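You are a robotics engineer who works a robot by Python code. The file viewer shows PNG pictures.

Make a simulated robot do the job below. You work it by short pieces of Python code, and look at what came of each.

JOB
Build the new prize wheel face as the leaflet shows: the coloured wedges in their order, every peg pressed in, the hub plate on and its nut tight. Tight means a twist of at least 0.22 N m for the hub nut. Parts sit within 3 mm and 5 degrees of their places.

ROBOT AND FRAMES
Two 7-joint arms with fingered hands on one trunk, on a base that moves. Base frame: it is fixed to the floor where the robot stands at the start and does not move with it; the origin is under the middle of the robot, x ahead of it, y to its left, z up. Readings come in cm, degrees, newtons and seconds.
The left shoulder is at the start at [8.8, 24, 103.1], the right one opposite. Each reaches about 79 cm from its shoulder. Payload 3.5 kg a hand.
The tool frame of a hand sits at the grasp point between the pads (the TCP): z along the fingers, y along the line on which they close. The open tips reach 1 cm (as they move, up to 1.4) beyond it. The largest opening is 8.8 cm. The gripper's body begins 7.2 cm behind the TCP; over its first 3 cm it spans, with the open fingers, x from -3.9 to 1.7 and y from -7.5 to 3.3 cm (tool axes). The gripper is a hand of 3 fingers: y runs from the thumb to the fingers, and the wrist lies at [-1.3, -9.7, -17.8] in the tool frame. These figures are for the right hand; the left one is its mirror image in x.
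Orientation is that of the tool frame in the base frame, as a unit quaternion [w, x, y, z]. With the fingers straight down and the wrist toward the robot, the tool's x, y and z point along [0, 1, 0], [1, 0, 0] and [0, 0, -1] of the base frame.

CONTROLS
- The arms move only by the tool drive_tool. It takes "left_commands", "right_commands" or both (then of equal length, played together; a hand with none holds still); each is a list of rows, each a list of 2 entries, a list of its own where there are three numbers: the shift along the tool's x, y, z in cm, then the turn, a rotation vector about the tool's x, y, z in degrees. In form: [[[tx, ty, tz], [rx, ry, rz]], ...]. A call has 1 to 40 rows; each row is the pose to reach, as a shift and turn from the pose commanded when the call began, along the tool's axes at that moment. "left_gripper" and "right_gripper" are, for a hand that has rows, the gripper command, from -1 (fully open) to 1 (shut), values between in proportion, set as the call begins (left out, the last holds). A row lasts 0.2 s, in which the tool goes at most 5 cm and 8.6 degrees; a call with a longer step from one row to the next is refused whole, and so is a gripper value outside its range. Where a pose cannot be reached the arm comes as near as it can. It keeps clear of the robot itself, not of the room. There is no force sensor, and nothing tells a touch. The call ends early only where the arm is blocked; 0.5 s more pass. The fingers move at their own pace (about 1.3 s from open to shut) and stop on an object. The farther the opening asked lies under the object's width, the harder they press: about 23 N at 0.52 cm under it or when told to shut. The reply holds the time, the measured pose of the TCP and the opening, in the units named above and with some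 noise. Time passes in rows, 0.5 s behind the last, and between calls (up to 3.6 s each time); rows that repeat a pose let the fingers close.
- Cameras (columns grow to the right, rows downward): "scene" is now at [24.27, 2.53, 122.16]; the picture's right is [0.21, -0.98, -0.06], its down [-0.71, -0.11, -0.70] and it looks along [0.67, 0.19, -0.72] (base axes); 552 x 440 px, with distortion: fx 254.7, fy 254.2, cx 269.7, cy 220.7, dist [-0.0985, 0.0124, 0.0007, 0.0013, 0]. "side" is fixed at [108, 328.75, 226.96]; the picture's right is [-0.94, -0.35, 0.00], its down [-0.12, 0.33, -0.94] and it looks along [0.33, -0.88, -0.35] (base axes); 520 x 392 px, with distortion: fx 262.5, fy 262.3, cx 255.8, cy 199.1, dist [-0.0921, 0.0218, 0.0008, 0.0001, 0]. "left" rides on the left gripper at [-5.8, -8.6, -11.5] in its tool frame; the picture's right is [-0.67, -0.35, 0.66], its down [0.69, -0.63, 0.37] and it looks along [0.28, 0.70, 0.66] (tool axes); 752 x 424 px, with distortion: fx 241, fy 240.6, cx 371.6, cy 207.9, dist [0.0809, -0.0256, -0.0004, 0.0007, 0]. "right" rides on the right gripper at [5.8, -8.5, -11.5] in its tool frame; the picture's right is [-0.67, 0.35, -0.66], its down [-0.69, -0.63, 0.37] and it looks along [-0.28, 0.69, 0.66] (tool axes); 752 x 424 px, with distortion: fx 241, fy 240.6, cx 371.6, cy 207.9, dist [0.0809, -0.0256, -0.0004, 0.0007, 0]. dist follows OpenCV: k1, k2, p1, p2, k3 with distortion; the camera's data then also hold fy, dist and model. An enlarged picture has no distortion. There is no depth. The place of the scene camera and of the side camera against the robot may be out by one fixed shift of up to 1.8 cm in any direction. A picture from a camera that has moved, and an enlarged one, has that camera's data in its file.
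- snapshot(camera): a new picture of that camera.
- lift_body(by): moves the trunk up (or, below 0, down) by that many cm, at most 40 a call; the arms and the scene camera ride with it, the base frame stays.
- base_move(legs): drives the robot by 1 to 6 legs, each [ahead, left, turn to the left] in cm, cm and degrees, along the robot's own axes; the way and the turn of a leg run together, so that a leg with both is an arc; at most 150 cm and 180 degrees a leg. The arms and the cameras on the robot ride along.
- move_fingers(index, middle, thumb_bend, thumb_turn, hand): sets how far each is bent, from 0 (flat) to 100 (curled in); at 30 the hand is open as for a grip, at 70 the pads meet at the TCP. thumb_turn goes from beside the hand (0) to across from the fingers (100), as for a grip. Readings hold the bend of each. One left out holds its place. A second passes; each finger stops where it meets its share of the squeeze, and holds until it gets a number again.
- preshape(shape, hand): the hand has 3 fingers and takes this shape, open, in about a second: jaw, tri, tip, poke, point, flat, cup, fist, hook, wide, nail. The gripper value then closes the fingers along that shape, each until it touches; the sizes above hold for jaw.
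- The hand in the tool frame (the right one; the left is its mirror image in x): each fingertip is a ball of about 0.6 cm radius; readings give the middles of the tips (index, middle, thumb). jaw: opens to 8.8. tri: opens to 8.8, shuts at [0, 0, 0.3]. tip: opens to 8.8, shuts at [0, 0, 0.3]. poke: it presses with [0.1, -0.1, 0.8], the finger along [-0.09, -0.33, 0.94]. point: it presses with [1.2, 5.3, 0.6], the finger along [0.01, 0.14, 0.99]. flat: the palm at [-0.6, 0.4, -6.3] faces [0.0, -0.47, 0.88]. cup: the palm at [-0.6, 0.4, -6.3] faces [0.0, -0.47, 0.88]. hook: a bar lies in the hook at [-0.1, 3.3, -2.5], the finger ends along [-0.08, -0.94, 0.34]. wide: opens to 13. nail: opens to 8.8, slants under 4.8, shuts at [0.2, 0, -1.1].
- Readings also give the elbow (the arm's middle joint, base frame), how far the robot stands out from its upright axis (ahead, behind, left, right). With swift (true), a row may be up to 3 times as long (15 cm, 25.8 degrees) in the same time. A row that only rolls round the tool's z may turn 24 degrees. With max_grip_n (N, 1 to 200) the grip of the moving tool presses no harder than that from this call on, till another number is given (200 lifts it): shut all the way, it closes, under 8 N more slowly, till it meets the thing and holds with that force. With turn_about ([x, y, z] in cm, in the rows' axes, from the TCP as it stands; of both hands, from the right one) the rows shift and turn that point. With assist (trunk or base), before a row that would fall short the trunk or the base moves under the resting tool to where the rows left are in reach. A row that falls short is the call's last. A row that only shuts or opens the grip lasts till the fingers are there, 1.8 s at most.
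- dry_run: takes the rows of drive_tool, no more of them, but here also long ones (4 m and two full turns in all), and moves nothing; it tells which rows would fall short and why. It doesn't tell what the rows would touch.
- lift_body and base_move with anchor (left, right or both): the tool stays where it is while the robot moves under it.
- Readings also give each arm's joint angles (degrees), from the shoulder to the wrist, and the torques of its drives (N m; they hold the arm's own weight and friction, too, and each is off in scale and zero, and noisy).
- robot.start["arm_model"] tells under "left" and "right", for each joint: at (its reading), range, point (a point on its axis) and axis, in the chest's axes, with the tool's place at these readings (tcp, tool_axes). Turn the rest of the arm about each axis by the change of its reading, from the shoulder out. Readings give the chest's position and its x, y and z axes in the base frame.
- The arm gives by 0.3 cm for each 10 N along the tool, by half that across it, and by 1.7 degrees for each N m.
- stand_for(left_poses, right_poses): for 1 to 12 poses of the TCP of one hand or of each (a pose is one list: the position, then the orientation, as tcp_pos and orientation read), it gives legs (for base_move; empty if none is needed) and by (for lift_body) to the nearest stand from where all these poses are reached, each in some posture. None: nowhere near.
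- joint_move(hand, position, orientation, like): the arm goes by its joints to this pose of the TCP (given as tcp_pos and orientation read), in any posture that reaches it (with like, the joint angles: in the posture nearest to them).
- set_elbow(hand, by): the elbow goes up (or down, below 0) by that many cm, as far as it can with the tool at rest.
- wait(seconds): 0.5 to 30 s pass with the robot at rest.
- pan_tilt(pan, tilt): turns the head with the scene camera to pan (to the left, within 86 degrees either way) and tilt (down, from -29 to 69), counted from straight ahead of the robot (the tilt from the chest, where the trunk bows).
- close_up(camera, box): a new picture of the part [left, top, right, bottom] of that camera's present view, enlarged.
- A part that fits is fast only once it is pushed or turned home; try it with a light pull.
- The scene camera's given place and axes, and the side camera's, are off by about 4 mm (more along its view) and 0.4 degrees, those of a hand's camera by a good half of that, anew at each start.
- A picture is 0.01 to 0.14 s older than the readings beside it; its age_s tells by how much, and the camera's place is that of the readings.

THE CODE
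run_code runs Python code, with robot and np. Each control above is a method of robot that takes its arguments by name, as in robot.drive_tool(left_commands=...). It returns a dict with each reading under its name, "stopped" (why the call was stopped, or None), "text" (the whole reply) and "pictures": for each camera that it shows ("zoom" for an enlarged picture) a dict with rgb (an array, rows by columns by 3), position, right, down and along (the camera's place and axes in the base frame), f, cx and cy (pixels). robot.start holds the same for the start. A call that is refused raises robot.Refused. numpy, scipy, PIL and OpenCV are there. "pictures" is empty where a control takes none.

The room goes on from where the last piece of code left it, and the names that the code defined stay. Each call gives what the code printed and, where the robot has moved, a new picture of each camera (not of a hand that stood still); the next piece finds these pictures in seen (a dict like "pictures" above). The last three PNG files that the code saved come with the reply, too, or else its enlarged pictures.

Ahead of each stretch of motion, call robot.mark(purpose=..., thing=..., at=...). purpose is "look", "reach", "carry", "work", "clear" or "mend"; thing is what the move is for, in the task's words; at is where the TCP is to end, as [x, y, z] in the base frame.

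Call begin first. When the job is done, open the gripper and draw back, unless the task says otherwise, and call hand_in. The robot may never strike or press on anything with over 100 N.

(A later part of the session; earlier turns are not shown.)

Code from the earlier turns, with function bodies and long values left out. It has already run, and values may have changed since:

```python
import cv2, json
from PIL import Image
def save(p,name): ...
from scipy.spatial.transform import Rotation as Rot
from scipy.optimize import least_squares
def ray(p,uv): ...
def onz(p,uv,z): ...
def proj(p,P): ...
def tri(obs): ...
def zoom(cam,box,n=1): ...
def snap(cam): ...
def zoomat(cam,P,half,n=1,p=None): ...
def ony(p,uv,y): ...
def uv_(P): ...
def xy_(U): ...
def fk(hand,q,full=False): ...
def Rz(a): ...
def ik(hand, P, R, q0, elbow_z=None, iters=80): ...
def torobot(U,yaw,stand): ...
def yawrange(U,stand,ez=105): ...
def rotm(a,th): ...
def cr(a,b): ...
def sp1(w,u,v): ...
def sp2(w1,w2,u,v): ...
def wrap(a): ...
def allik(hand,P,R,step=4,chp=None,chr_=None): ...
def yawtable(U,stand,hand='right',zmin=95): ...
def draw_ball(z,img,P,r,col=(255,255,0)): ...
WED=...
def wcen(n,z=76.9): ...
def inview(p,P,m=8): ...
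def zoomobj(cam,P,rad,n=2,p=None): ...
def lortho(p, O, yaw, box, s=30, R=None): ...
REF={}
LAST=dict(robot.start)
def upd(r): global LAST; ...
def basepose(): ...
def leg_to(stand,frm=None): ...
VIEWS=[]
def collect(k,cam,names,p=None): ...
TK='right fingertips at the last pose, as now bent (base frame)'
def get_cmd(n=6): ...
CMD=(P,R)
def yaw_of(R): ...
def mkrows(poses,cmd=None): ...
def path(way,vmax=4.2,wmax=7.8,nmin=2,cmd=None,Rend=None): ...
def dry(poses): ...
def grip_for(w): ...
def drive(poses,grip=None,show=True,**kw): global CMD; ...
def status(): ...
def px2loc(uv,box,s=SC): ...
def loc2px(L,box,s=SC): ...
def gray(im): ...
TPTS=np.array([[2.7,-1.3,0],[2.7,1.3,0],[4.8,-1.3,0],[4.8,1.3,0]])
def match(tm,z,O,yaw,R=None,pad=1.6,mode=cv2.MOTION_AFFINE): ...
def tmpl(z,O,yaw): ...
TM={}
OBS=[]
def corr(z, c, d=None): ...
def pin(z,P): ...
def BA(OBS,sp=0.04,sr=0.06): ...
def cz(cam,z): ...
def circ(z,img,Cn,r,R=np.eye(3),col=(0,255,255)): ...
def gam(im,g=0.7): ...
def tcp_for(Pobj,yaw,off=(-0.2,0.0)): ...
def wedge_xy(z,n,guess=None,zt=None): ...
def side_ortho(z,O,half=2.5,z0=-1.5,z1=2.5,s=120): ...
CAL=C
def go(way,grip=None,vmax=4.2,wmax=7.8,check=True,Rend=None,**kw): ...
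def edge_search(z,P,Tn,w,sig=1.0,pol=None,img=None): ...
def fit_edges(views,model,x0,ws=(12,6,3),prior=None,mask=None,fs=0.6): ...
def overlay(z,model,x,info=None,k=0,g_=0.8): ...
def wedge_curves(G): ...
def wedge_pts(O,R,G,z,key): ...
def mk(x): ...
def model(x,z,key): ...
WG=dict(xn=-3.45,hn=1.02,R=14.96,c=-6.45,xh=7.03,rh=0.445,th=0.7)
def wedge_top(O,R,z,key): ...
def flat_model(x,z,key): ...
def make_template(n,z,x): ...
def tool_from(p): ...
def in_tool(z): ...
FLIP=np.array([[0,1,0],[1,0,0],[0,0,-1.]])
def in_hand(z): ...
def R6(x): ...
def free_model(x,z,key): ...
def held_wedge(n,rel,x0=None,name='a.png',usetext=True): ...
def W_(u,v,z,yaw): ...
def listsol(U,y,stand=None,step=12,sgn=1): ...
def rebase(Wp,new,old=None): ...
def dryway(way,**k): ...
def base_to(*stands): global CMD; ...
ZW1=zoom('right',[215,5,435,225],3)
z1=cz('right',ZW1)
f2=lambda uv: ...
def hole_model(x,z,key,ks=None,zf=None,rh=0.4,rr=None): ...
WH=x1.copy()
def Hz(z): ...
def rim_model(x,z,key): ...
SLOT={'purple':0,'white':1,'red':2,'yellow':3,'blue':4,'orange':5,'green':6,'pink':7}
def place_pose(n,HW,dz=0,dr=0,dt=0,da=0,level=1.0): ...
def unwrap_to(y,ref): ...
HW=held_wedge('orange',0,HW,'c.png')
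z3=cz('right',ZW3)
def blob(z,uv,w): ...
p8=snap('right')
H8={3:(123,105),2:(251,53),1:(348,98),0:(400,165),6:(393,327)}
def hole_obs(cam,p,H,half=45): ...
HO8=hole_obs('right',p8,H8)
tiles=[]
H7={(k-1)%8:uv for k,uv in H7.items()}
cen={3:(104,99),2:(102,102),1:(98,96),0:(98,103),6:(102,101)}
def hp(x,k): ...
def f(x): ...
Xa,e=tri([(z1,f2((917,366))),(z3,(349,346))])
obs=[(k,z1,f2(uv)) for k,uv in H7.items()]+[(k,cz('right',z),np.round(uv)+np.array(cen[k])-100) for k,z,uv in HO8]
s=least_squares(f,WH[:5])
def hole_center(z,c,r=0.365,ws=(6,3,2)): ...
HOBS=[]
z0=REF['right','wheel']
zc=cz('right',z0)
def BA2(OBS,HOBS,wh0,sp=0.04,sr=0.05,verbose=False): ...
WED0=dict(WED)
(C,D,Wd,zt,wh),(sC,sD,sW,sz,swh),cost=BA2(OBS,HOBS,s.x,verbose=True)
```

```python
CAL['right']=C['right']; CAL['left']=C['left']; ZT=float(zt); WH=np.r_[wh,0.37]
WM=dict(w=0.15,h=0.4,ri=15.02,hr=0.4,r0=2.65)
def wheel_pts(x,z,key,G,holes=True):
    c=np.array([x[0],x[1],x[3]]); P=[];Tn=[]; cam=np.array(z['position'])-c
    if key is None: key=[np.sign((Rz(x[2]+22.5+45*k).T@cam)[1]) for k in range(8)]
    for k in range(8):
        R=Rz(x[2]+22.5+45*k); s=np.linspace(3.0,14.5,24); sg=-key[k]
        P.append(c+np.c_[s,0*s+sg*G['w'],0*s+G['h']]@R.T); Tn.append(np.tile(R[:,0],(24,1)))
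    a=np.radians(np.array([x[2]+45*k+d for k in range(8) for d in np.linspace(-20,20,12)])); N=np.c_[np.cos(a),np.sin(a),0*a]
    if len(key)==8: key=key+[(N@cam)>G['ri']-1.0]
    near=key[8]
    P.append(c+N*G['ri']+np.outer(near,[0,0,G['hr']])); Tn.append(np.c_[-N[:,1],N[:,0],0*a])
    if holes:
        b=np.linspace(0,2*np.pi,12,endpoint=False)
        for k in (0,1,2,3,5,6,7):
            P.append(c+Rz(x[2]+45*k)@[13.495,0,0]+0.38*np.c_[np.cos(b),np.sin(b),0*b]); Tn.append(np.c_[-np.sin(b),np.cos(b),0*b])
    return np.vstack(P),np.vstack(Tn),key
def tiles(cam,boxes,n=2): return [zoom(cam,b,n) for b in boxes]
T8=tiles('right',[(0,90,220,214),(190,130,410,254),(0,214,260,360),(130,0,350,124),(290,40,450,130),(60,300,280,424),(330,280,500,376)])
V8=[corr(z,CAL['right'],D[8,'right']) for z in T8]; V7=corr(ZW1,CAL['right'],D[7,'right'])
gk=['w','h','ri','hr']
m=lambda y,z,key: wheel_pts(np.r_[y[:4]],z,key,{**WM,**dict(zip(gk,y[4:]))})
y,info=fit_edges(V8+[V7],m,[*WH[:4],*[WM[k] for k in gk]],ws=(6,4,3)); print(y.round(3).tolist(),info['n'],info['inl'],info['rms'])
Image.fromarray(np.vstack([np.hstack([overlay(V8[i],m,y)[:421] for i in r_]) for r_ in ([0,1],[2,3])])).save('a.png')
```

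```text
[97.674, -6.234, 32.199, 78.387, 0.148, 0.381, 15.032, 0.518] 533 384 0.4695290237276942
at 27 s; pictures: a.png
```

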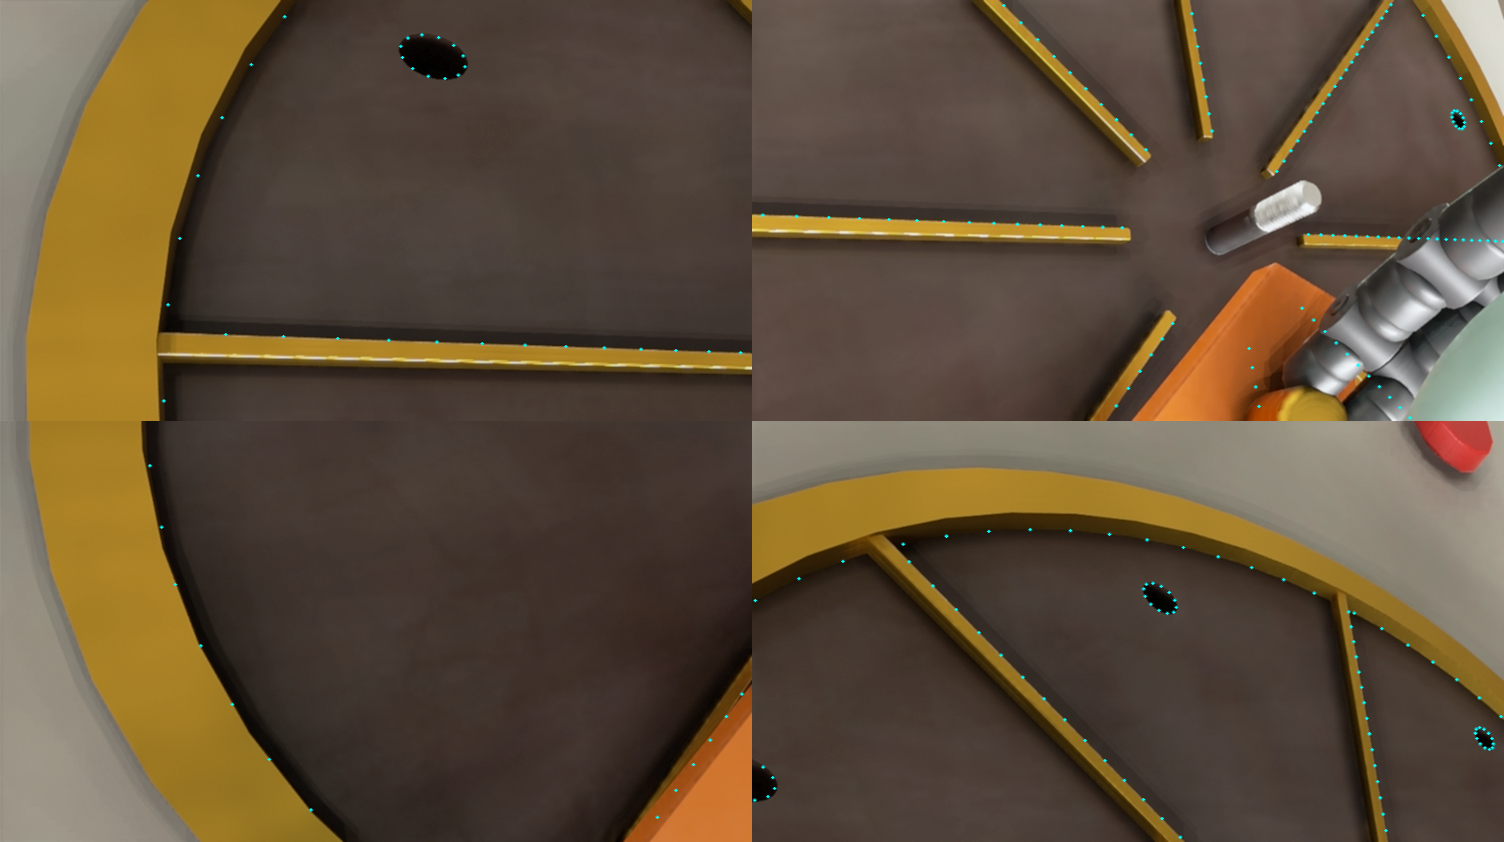

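```python
WM=dict(w=0.15,h=0.39,ri=15.06,hr=0.4)
WG_R=13.495-7.01   # knob radius on the wheel
def wheel_model(x,z,key):
    P,Tn,key=wheel_pts(x,z,key,WM); keep=np.r_[np.arange(192),np.arange(192+96,len(P))]
    return P[keep],Tn[keep],key
PLACED=[]
def slot_frame(n,wh=None):
    wh=WH if wh is None else wh; a=wh[2]+45*SLOT[n]
    return np.array([wh[0],wh[1],wh[3]+WG['th']])+Rz(a)@[WG_R,0,0],Rz(a)
def meas_wheel(name=None,ws=(6,4,3)):
    p=snap('right'); pc=cz('right',p); P=wheel_model(WH,pc,None)[0]
    uv=np.array([proj(pc,q) for q in P[::3] if inview(pc,q)]); uv=uv[uv[:,0]<450]
    V=[]
    for u0 in (0,150,290):
        for v0 in (0,100,200,300):
            if ((uv[:,0]>u0+20)&(uv[:,0]<u0+180)&(uv[:,1]>v0+10)&(uv[:,1]<v0+114)).sum()>=3: V.append(cz('right',zoom('right',(u0,v0,u0+220,v0+124),2)))
    y,info=fit_edges(V,wheel_model,WH[:4],ws=ws,prior=lambda y:(y-WH[:4])/[0.1,0.1,0.15,0.06])
    print('wheel',y.round(3).tolist(),info['n'],info['inl'],round(info['rms'],2))
    if name: Image.fromarray(overlay(cz('right',zoom('right',(60,20,520,280))),wheel_model,y)).save(name)
    return y,p
def wedge_rel(n,HW,wh,p):
    Pt,Rt=tool_from(p); RL=Rt@FLIP; Ow=Pt+RL@HW[:3]; Rw=RL@R6(HW)
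    Os,Rs=slot_frame(n,wh); d=Rs.T@(Ow-Os); e=Rot.from_matrix(Rs.T@Rw).as_rotvec(degrees=True)
    print('wedge in pocket: dr,dt,dz',d.round(3).tolist(),'roll,pitch,yaw',e.round(2).tolist())
    return Ow,Rw,Os,Rs
def corrected(rel,dz,dr=-0.04,dt=0,da=0,pitch=0):
    Ow,Rw,Os,Rs=rel; Rd=Rs@Rz(da)@Rot.from_euler('y',pitch,degrees=True).as_matrix(); Od=Os+Rs@[dr,dt,dz]
    dR=Rd@Rw.T; return Od+dR@(CMD[0]-Ow),dR@CMD[1]
def goto(PR,**k):
    P,R=PR; return go([(*P,unwrap_to(yaw_of(R),yaw_of(CMD[1])))],Rend=R,**k)
wh,p=meas_wheel(); rel=wedge_rel('orange',HW,wh,p)
r=goto(corrected(rel,0.65),vmax=1.2,wmax=3)
HW=held_wedge('orange',0,HW,'a.png'); wh,p=meas_wheel('b.png'); rel=wedge_rel('orange',HW,wh,p)
```

```text
wheel [97.671, -6.251, 32.185, 78.388] 322 283 0.37
wedge in pocket: dr,dt,dz [-0.256, -0.674, 3.931] roll,pitch,yaw [-0.39, 1.47, -5.46]
TEXT: ["right joints allow a turn about the tool's z of: [360.0, 0.0]"]
meas-cmd [-0.03  0.1  -0.08] [ 0.25 -0.09 -0.07]
t 28.8 tcp [ 96.39 -11.94  80.6 ] uv [ 87.98 -41.14] yaw(base) 56.9 w 0.54 base [ 16.42 -30.97  40.1 ] elbow [ 61. -62. 112.] chest z 104.24 
 q [121.5, 112.7, -132.3, 102.1, -105.6, 35.6, -172.8] tq [7.11, -1.36, 7.35, -1.21, -0.05, -0.35, 0.12] 
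 tips [[0.36, 0.68, 0.43], [-1.03, 0.6, 0.33], [-0.06, -1.62, 0.36]] [68.0, 70.0, 62.0, 100.0]
text [  -0.34   -0.07   -0.92 -158.5     5.63   -2.78] 0.992
held [  -0.36   -0.05   -0.87 -158.46    6.17   -2.79] 99 93 0.35
wheel [97.677, -6.158, 32.29, 78.293] 284 253 0.36
wedge in pocket: dr,dt,dz [-0.093, -0.042, 0.784] roll,pitch,yaw [-0.11, -1.39, 1.52]
at 29 s; pictures: scene, right, side, a.png, b.png
```

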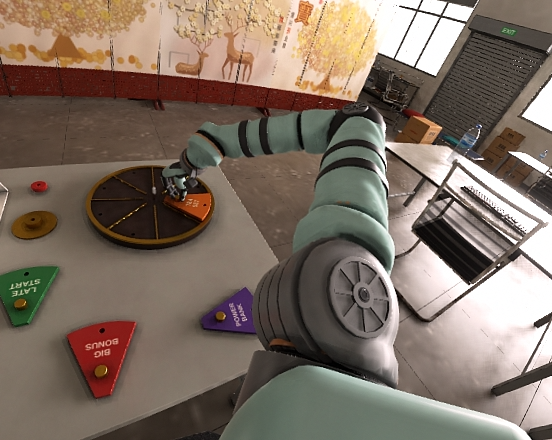

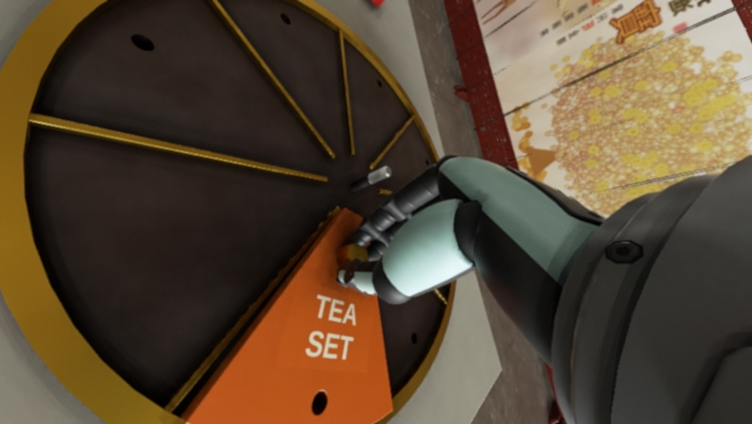

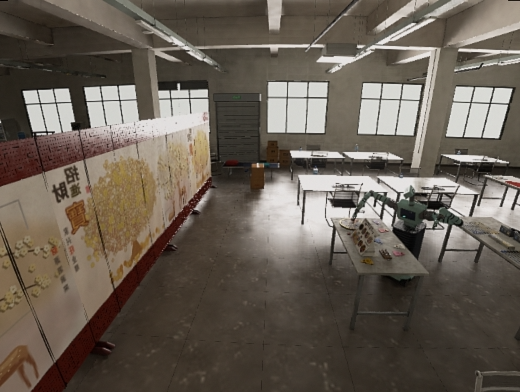

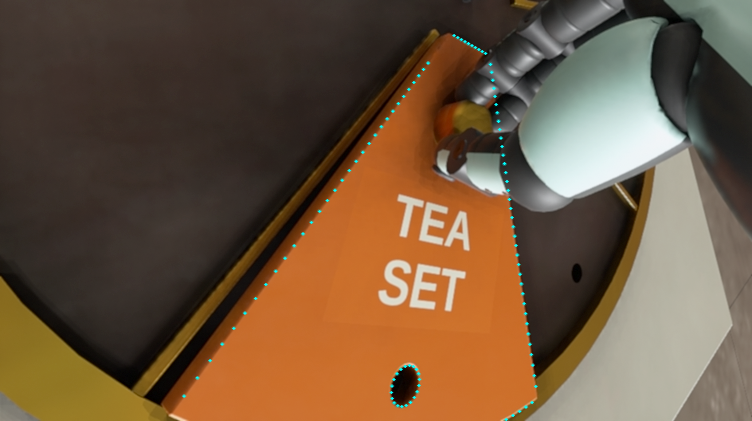

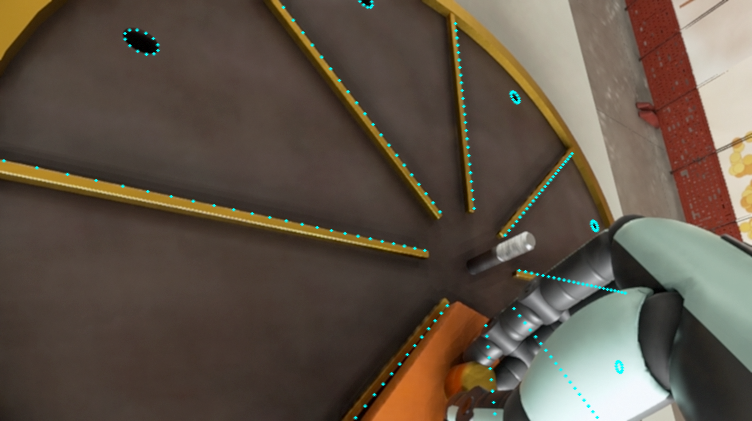

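```python
def goto2(PRs,**k):
    return drive(list(PRs),**k)
r=goto2([corrected(rel,0.55),corrected(rel,0.25),corrected(rel,0.0)])
HW=held_wedge('orange',0,HW,'a.png'); wh,p=meas_wheel(); rel=wedge_rel('orange',HW,wh,p)
Os,Rs=slot_frame('orange'); z=zoomat('scene',Os+Rs@[2.5,0,0],46,2); save(z,'b.png')
```

```text
TEXT: ["right joints allow a turn about the tool's z of: [340.0, 0.0]"]
meas-cmd [-0.04 -0.12  0.05] [-0.1   0.2   0.07]
t 29.6 tcp [ 96.42 -12.25  79.96] uv [ 87.92 -41.45] yaw(base) 55.6 w 0.54 base [ 16.42 -30.97  40.1 ] elbow [ 61. -62. 112.] chest z 104.25 
 q [120.4, 112.6, -132.9, 102.6, -108.0, 33.1, -167.7] tq [5.02, -1.8, 5.54, -0.75, 0.06, -0.21, 0.1] 
 tips [[0.36, 0.68, 0.43], [-1.03, 0.6, 0.33], [-0.06, -1.62, 0.36]] [68.0, 70.0, 62.0, 100.0]
text [  -0.34   -0.07   -0.9  -158.52    6.04   -3.04] 0.993
held [  -0.37   -0.04   -0.85 -158.46    6.52   -3.  ] 102 94 0.38
wheel [97.586, -6.297, 32.201, 78.374] 303 262 0.46
wedge in pocket: dr,dt,dz [-0.008, -0.018, 0.116] roll,pitch,yaw [-0.28, 0.06, 0.05]
at 30 s; pictures: scene, right, side, a.png, b.png
```

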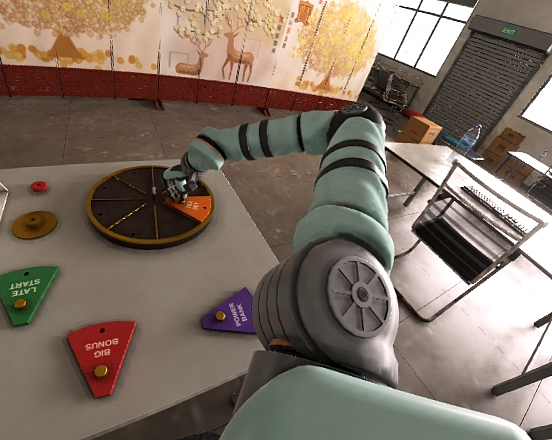

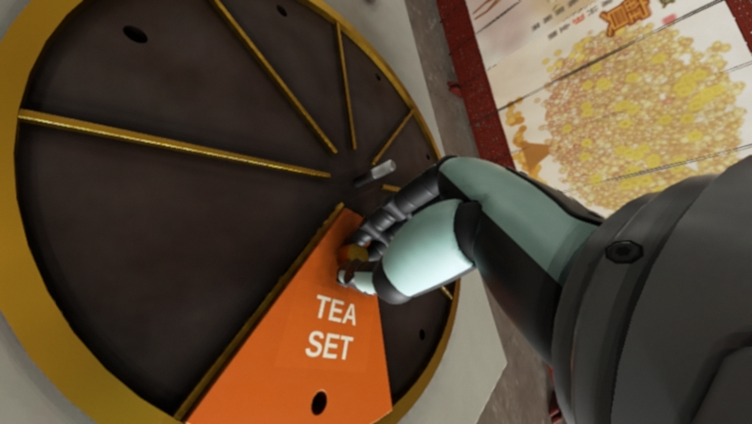

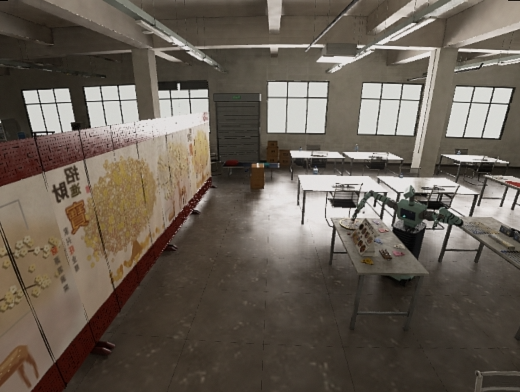

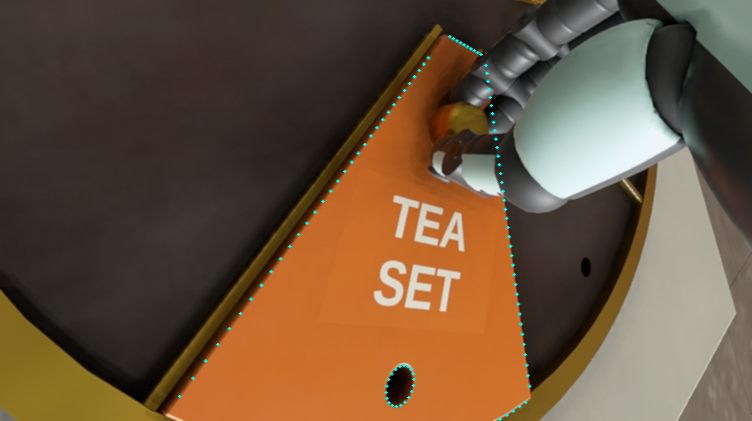

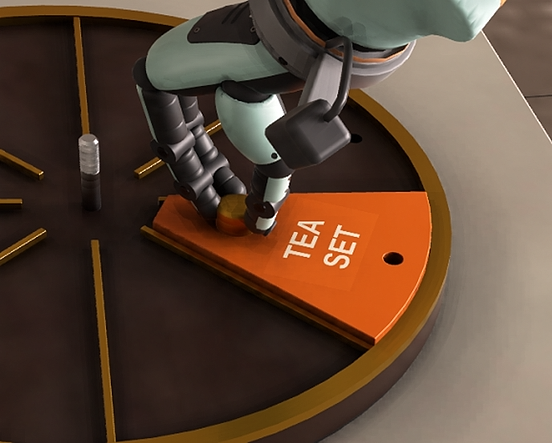

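```python
def release(thing,w=3.0,up=0.15):
    robot.mark(purpose='clear',thing=thing,at=[float(v) for v in CMD[0]+[0,0,4]])
    return drive([(CMD[0]+[0,0,up],CMD[1])],grip=grip_for(w),show=False)
r=release('orange wedge'); print(LAST['right_fingertips'])
PLACED.append('orange')
WED['blue']=(64.72,31.78,-54.3); g=tcp_for(WED['blue'],98)
robot.mark(purpose='reach',thing='blue wedge',at=[*map(float,g),77.8])
P=CMD[0]; y=yaw_of(CMD[1])
r=go([(P[0],P[1],P[2]+3.5,y-4),W_(80,-22,87,38),W_(72.5,5,85.5,72),(*g,80.8,98)])
```

```text
TEXT: ["right joints allow a turn about the tool's z of: [340.0, 0.0]"]
[[0.4, 1.02, 0.41], [-0.96, 0.87, 0.43], [-0.06, -1.75, 0.28]]
Traceback (most recent call last):
  File "code51", line 10, in <module>
    r=go([(P[0],P[1],P[2]+3.5,y-4),W_(80,-22,87,38),W_(72.5,5,85.5,72),(*g,80.8,98)])
  File "code28", line 7, in go
    if not d.startswith('every row'): raise RuntimeError('not moved: '+d)
                                      ^^^^^^^^^^^^^^^^^^^^^^^^^^^^^^^^^^^
RuntimeError: not moved: right hand would fall short: row 16 (row 16: joint 7 at its end (1 is at the shoulder); short by 1.8 cm and 2.0 degrees; another posture of the arm reaches the last pose; with assist the robot looks for a place from which the rows are in reach)
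at 31 s; pictures: scene, right, side
```

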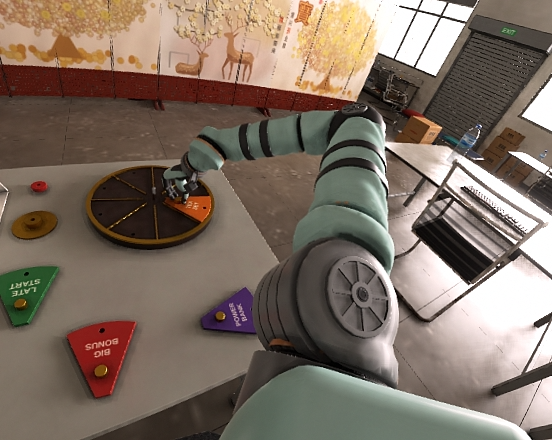

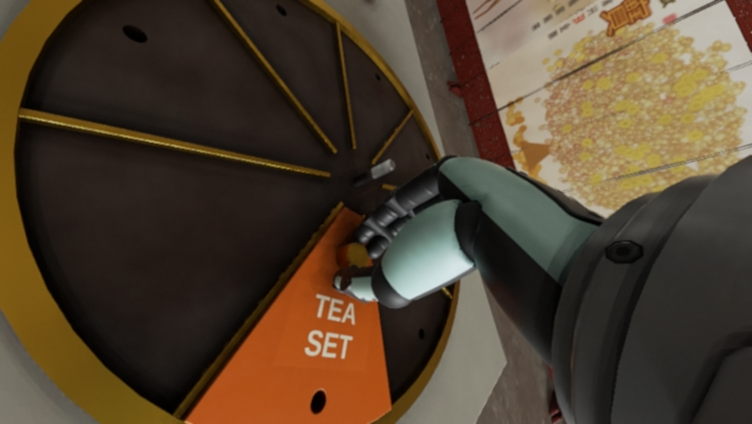

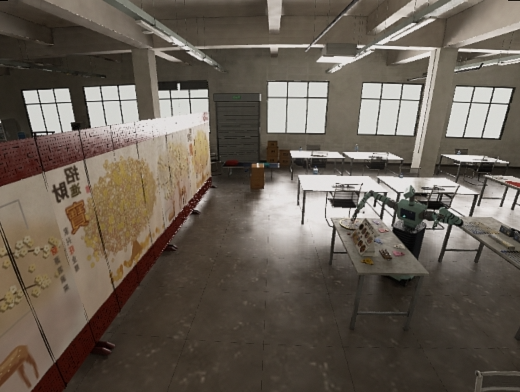

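```python
def tips_now():
    r=robot.dry_run(right_commands=[[[0,0,0],[0,0,0]]]); return (np.array(r[TK])-CMD[0])@CMD[1]
print(tips_now())
z=zoom('right',[270,205,440,305],2); save(z,'a.png')
g=tcp_for(WED['blue'],92)
way=[(P[0],P[1],P[2]+3.5,y-4),W_(80,-22,87,38),W_(72.5,5,85.5,68),(*g,80.8,92)]
print(dry(path(way+[(*g,77.8,92)])))
```

```text
[[ 0.4   1.87  0.32]
 [-1.03  1.74  0.28]
 [-0.06 -2.33  0.19]]
every row is in reach
at 31 s; pictures: scene, right, side, a.png
```

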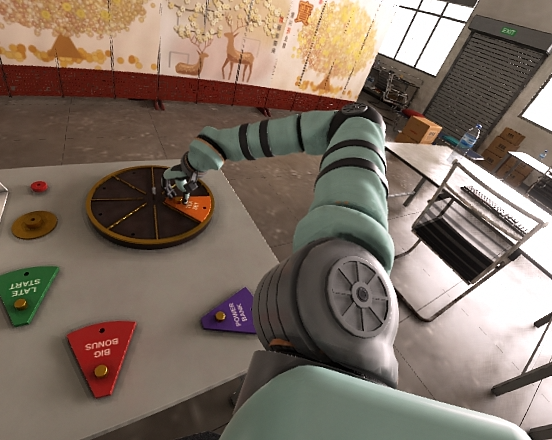

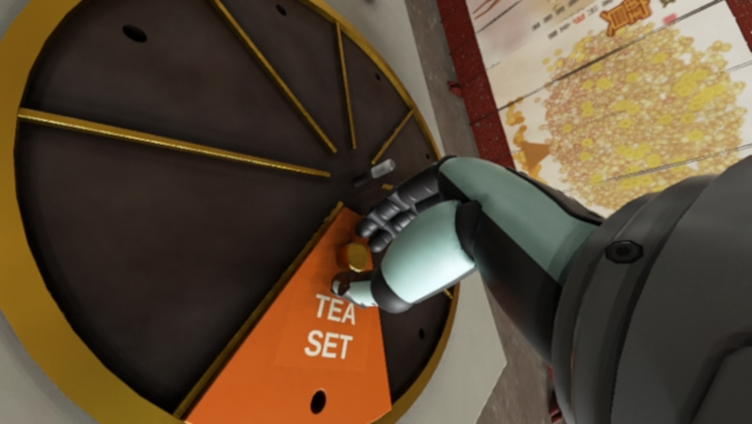

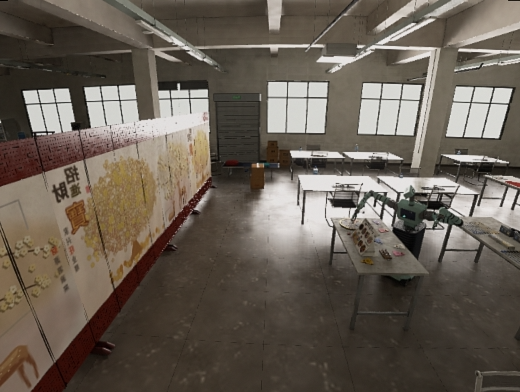

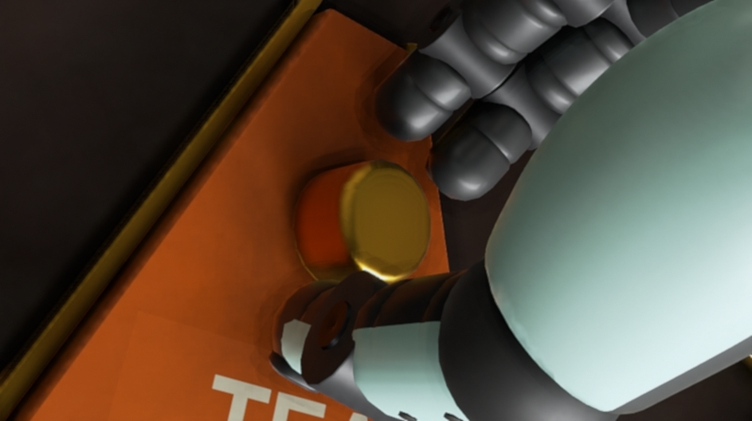

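```python
HWx=held_wedge('orange',0,HW,'a.png'); wh,p=meas_wheel(); rel=wedge_rel('orange',HWx,wh,p)
r=go(way,grip=grip_for(3.1),check=False)
def flat_wedge(n,name='a.png',ws=(12,7,4,3)):
    z=cz('right',zoomobj('right',wcen(n,ZT),7.2,3))
    x,info=fit_edges([z],flat_model,WED[n],ws=ws); print(n,x,info['n'],info['inl'],round(info['rms'],2))
    Image.fromarray(overlay(z,flat_model,x)).save(name); return x,z
x,z=flat_wedge('blue')
```

```text
text [  -0.33   -0.01   -0.93 -158.37    6.09   -3.01] 0.889
held [  -0.35    0.02   -0.87 -158.36    6.51   -3.08] 102 95 0.39
wheel [97.594, -6.294, 32.227, 78.377] 306 281 0.39
wedge in pocket: dr,dt,dz [0.01, -0.037, 0.116] roll,pitch,yaw [-0.27, 0.07, 0.12]
TEXT: ["right joints allow a turn about the tool's z of: [100.0, 0.0]"]
meas-cmd [-0.23  0.14 -0.07] [-0.34 -0.01  0.06]
t 34.3 tcp [64.29 31.91 80.73] uv [71.   10.48] yaw(base) 92.1 w 3.12 base [ 16.42 -30.97  40.1 ] elbow [ 67. -27. 108.] chest z 104.49 
 q [108.3, 39.2, -100.5, 70.5, -100.6, 40.1, -163.6] tq [18.78, 2.8, 6.06, -1.74, 0.04, -0.52, 0.12] 
 tips [[0.55, 2.12, 0.33], [-0.92, 2.09, 0.33], [0.01, -2.22, 0.2]] [56.0, 56.0, 55.0, 100.0]
blue [ 64.84  31.86 -54.44] 102 81 0.49
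at 34 s; pictures: scene, right, side, a.png
```

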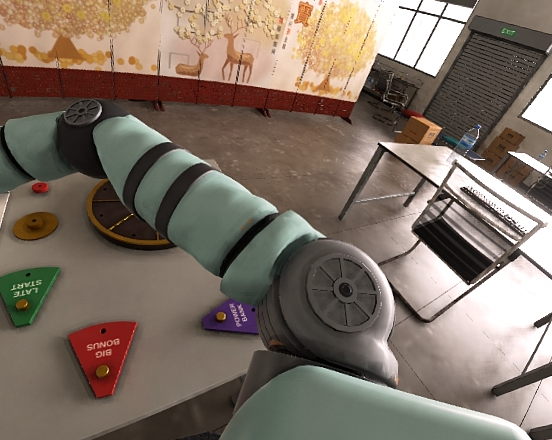

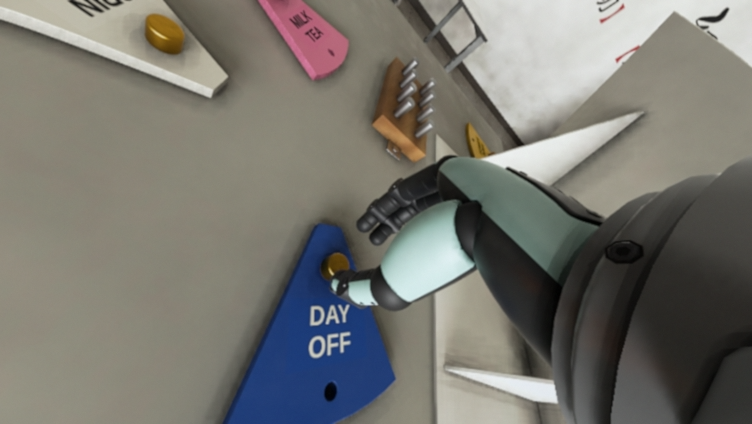

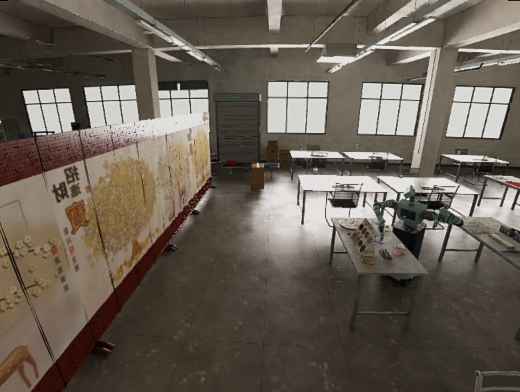

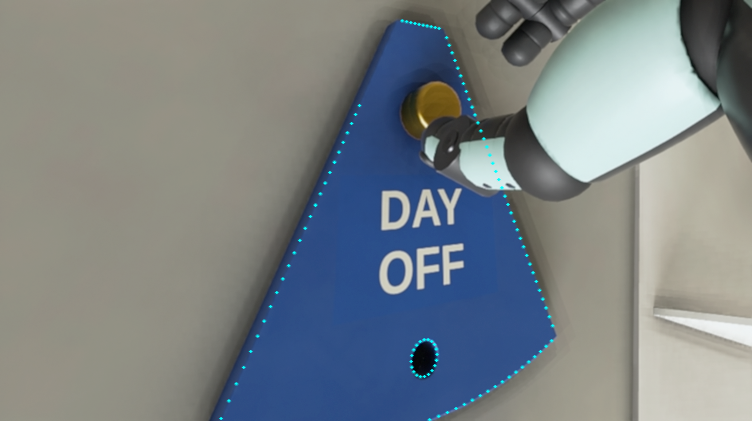

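```python
make_template('blue',z,x); WED['blue']=tuple(x)
ZP=collect(9,'right',['pegs','white','pink'])
def pick_down(x,p,h=0.82,off=(-0.2,0.0)):
    Pt,Rt=tool_from(p); y=yaw_of(CMD[1]); g=tcp_for(x,y,off)
    e=(Pt+np.array(LAST['right_tcp_pos']))/2-CMD[0]; print('arm offset',e)
    tgt=np.array([g[0],g[1],ZT+h])-e*[0.7,0.7,1]
    return go([(tgt[0],tgt[1],tgt[2]+1.2,y),(*tgt,y)],vmax=1.3,check=False,show=False)
def grip_info(): print('z',LAST['right_tcp_pos'][2],'cmd',round(CMD[0][2],2),'w',LAST['right_grip_width'],LAST['right_fingertips'],LAST['right_bend'])
r=pick_down(x,snap('right')); grip_info()
r=drive([CMD],grip=1,max_grip_n=14,show=False); grip_info()
```

```text
arm offset [-0.19  0.12 -0.03]
TEXT: ["right joints allow a turn about the tool's z of: [90.0, 0.0]"]
z 77.87 cmd 77.96 w 3.12 [[0.55, 2.12, 0.33], [-0.92, 2.09, 0.33], [0.01, -2.22, 0.2]] [56.0, 56.0, 55.0, 100.0]
TEXT: ["right joints allow a turn about the tool's z of: [90.0, 0.0]"]
z 77.85 cmd 77.96 w 1.21 [[0.56, 1.01, 0.32], [-0.86, 0.97, 0.29], [-0.03, -1.36, 0.2]] [67.0, 67.0, 63.0, 100.0]
at 37 s; pictures: scene, right, side, 642_zoom.png, 643_zoom.png, 644_zoom.png
```

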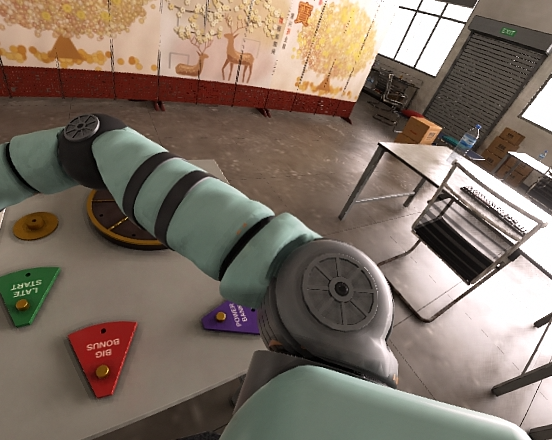

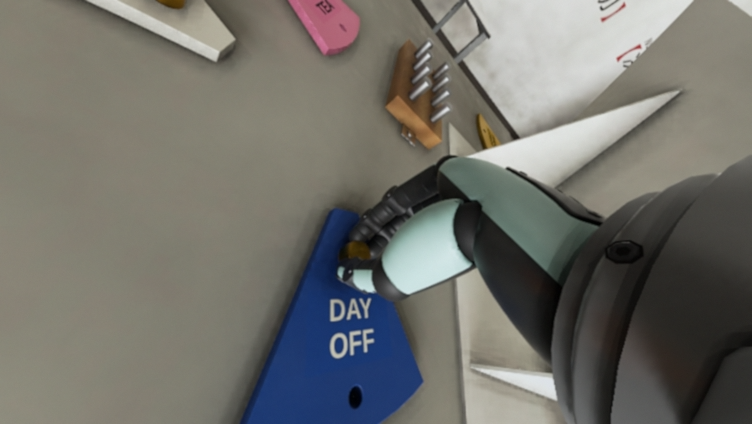

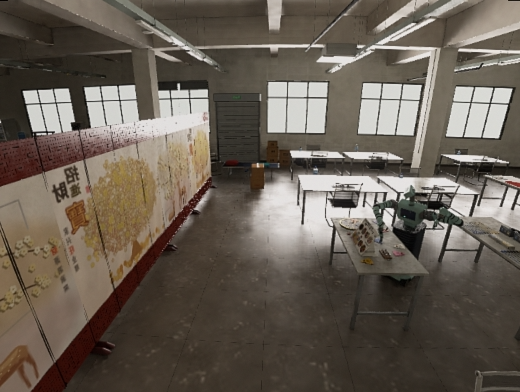

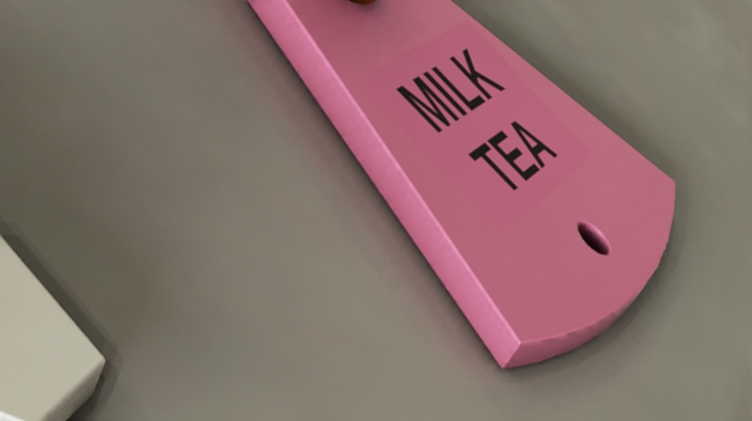

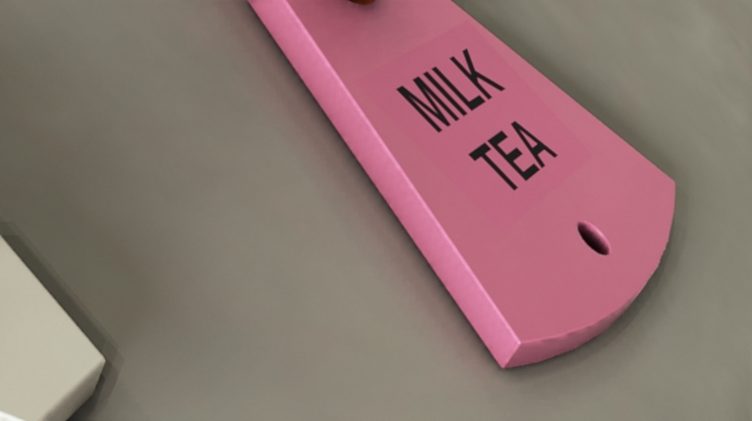

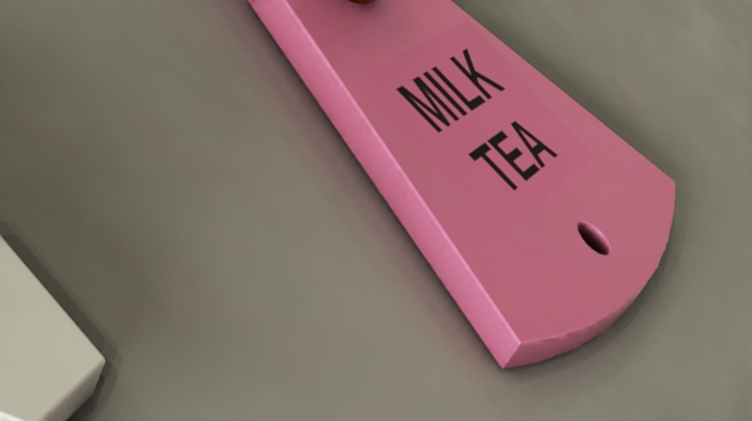

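```python
def lift_slow(h=3.0):
    P,R=CMD; return drive([(P+[0,0,d],R) for d in (0.4,1.1,2.0,h)],show=False)
Os,_=slot_frame('blue')
robot.mark(purpose='carry',thing='blue wedge',at=[float(Os[0]),float(Os[1]),80.0])
r=lift_slow(); grip_info()
HW=held_wedge('blue',WED['blue'][2]-yaw_of(CMD[1]),[-0.2,-0.2,-0.8,WED['blue'][2]-yaw_of(CMD[1]),0,0])
```

```text
TEXT: ["right joints allow a turn about the tool's z of: [100.0, 0.0]"]
z 80.96 cmd 80.96 w 1.1 [[0.47, 1.03, 0.28], [-0.86, 0.97, 0.29], [0.02, -1.28, 0.19]] [67.0, 67.0, 63.0, 100.0]
text [  -0.05   -0.16   -0.94 -145.65    3.58   -0.47] 0.947
held [  -0.06   -0.16   -0.9  -145.81    3.81   -0.64] 106 82 0.57
at 39 s; pictures: scene, right, side, a.png
```

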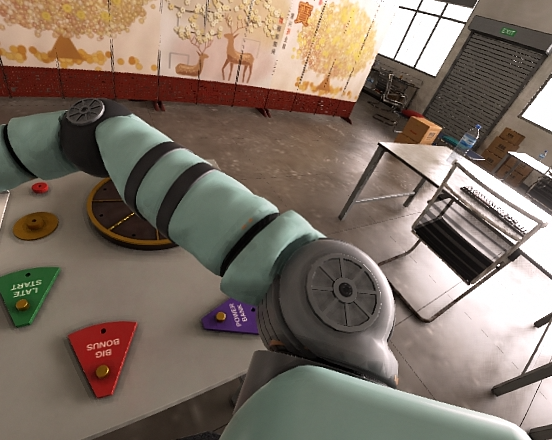

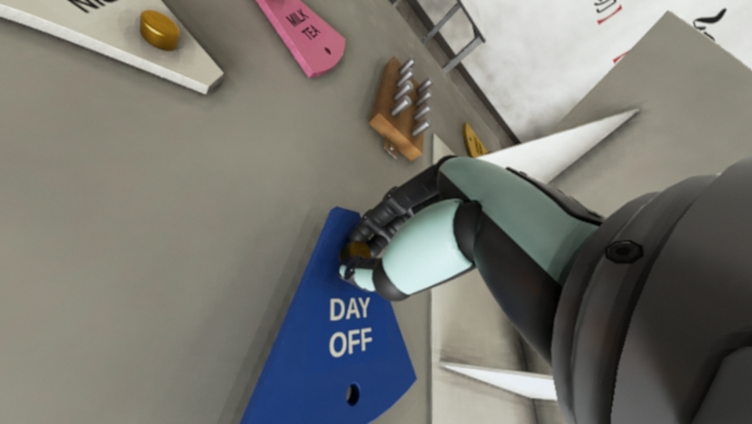

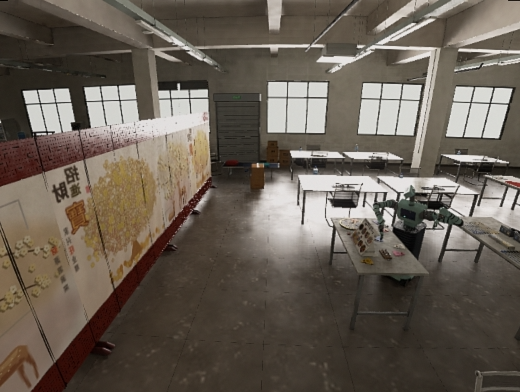

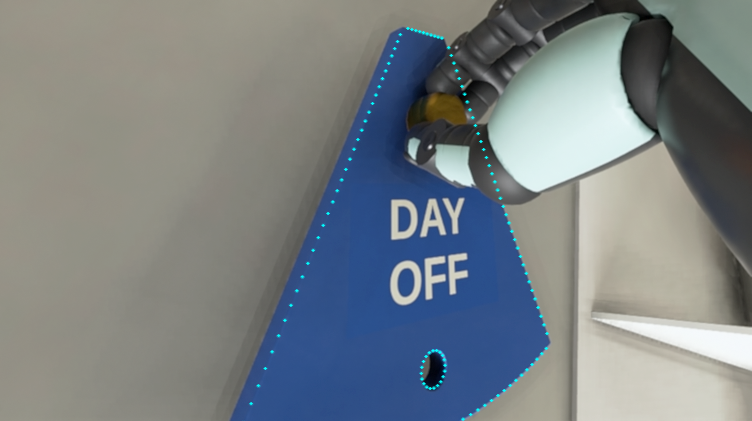

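```python
WH[4]=13.495; 
def carry_to(n,HW,via,dz=1.3,vmax=3.8,wmax=6.5):
    P,R=place_pose(n,HW,dz=dz); y=unwrap_to(yaw_of(R),via[-1][3] if via else yaw_of(CMD[1]))
    return go(via+[(P[0],P[1],P[2]+2.8,y),(*P,y)],vmax=vmax,wmax=wmax,Rend=R)
def look_rel(n,usetext=True):
    global HW
    HW=held_wedge(n,0,HW,'a.png',usetext=usetext); wh,p=meas_wheel(); return wedge_rel(n,HW,wh,p)
r=carry_to('blue',HW,[W_(72,5,85,66),W_(78,-20,86.5,18)])
rel=look_rel('blue')
```

```text
TEXT: ["right joints allow a turn about the tool's z of: [280.0, -60.0]"]
meas-cmd [-0.1   0.07  0.05] [-0.17 -0.14  0.13]
t 43.3 tcp [92.17 -9.41 81.33] uv [ 84.75 -37.43] yaw(base) -1.9 w 1.11 base [ 16.42 -30.97  40.1 ] elbow [ 65. -57. 114.] chest z 104.31 
 q [117.6, 100.3, -124.6, 114.5, -146.1, 82.1, -96.9] tq [8.66, -0.69, 6.68, -1.6, -0.17, -0.16, 0.1] 
 tips [[0.35, 0.92, 0.35], [-0.86, 0.97, 0.29], [-0.02, -1.17, 0.23]] [68.0, 67.0, 63.0, 100.0]
text [  -0.03   -0.16   -0.93 -147.36    6.11   -0.63] 0.969
held [  -0.05   -0.16   -0.85 -147.35    6.4    -0.44] 104 89 0.38
wheel [97.726, -6.23, 32.182, 78.4] 346 323 0.36
wedge in pocket: dr,dt,dz [0.075, -0.096, 1.391] roll,pitch,yaw [-1.94, 1.44, -1.27]
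at 43 s; pictures: scene, right, side, a.png
```

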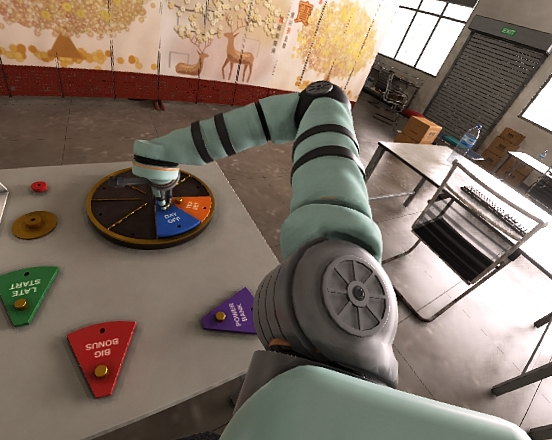

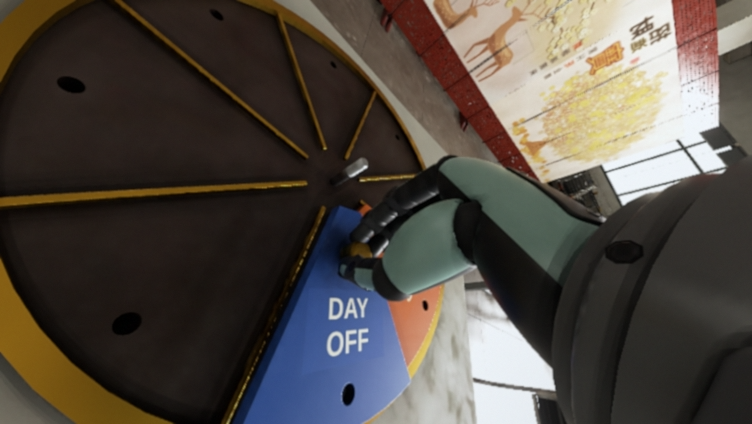

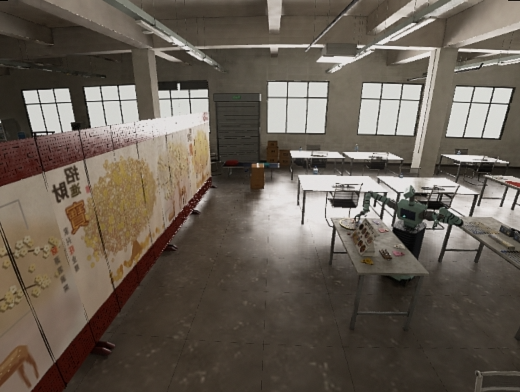

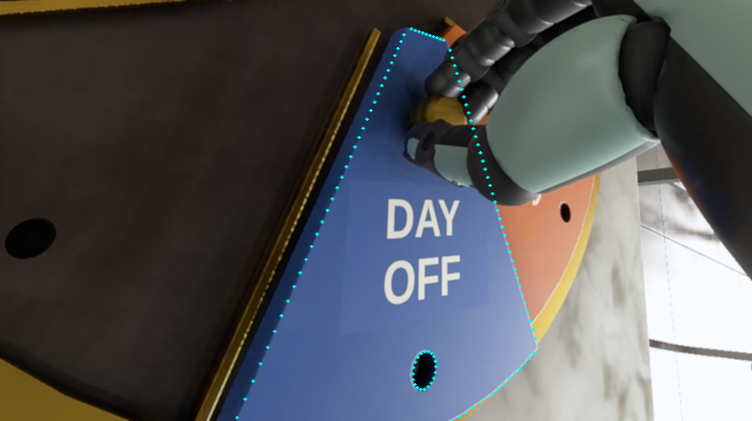

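```python
def set_in(rel,dzs=(0.95,0.6,0.3,0.03)): return drive([corrected(rel,d) for d in dzs],show=False)
r=set_in(rel); print(np.array(LAST['right_tcp_pos'])-CMD[0])
rel=look_rel('blue')
```

```text
TEXT: ["right joints allow a turn about the tool's z of: [280.0, -60.0]"]
[ 0.    0.18 -0.04]
text [  -0.03   -0.17   -0.92 -146.99    6.04   -0.64] 0.968
held [  -0.1    -0.12   -0.83 -146.19    6.26   -1.21] 108 93 0.47
wheel [97.656, -6.277, 32.102, 78.323] 175 124 0.54
wedge in pocket: dr,dt,dz [-0.23, -0.131, 0.009] roll,pitch,yaw [0.02, 0.46, 1.01]
at 44 s; pictures: scene, right, side, a.png
```

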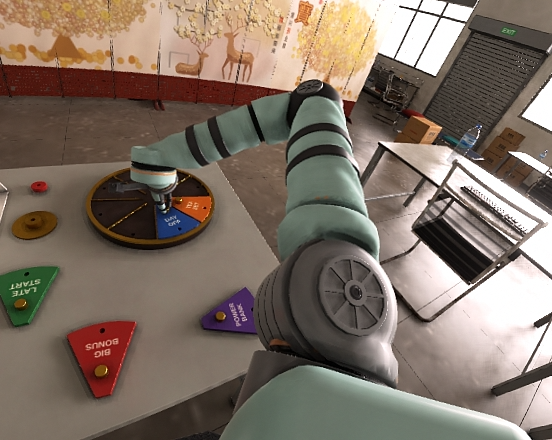

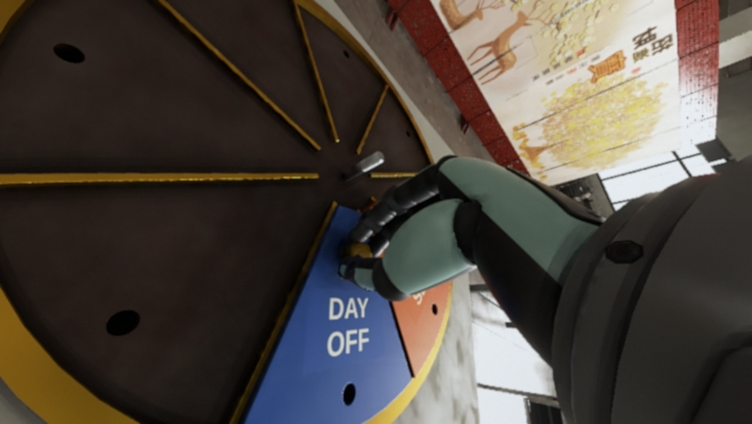

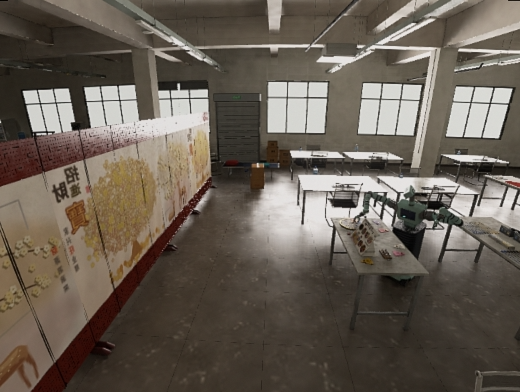

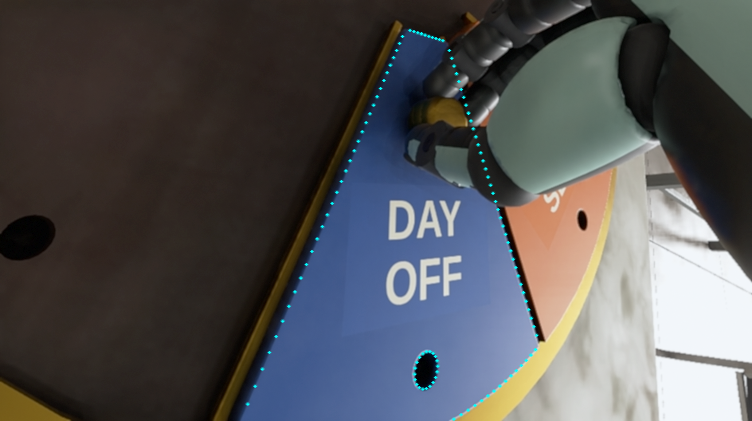

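```python
wh,p=meas_wheel('a.png',ws=(16,10,6,4,3)); rel=wedge_rel('blue',HW,wh,p)
Os,Rs=slot_frame('blue'); z=zoomat('scene',Os+Rs@[2.5,0,0],46,2); save(z,'b.png')
print(tool_from(p)[0]-CMD[0],Rot.from_matrix(tool_from(p)[1]@CMD[1].T).as_rotvec(degrees=True))
```

```text
wheel [97.75, -6.112, 32.158, 78.203] 312 272 0.5
wedge in pocket: dr,dt,dz [-0.063, -0.048, 0.128] roll,pitch,yaw [0.02, 0.46, 0.96]
[-0.02  0.18 -0.06] [ 0.2   0.04 -0.  ]
at 44 s; pictures: a.png, b.png
```

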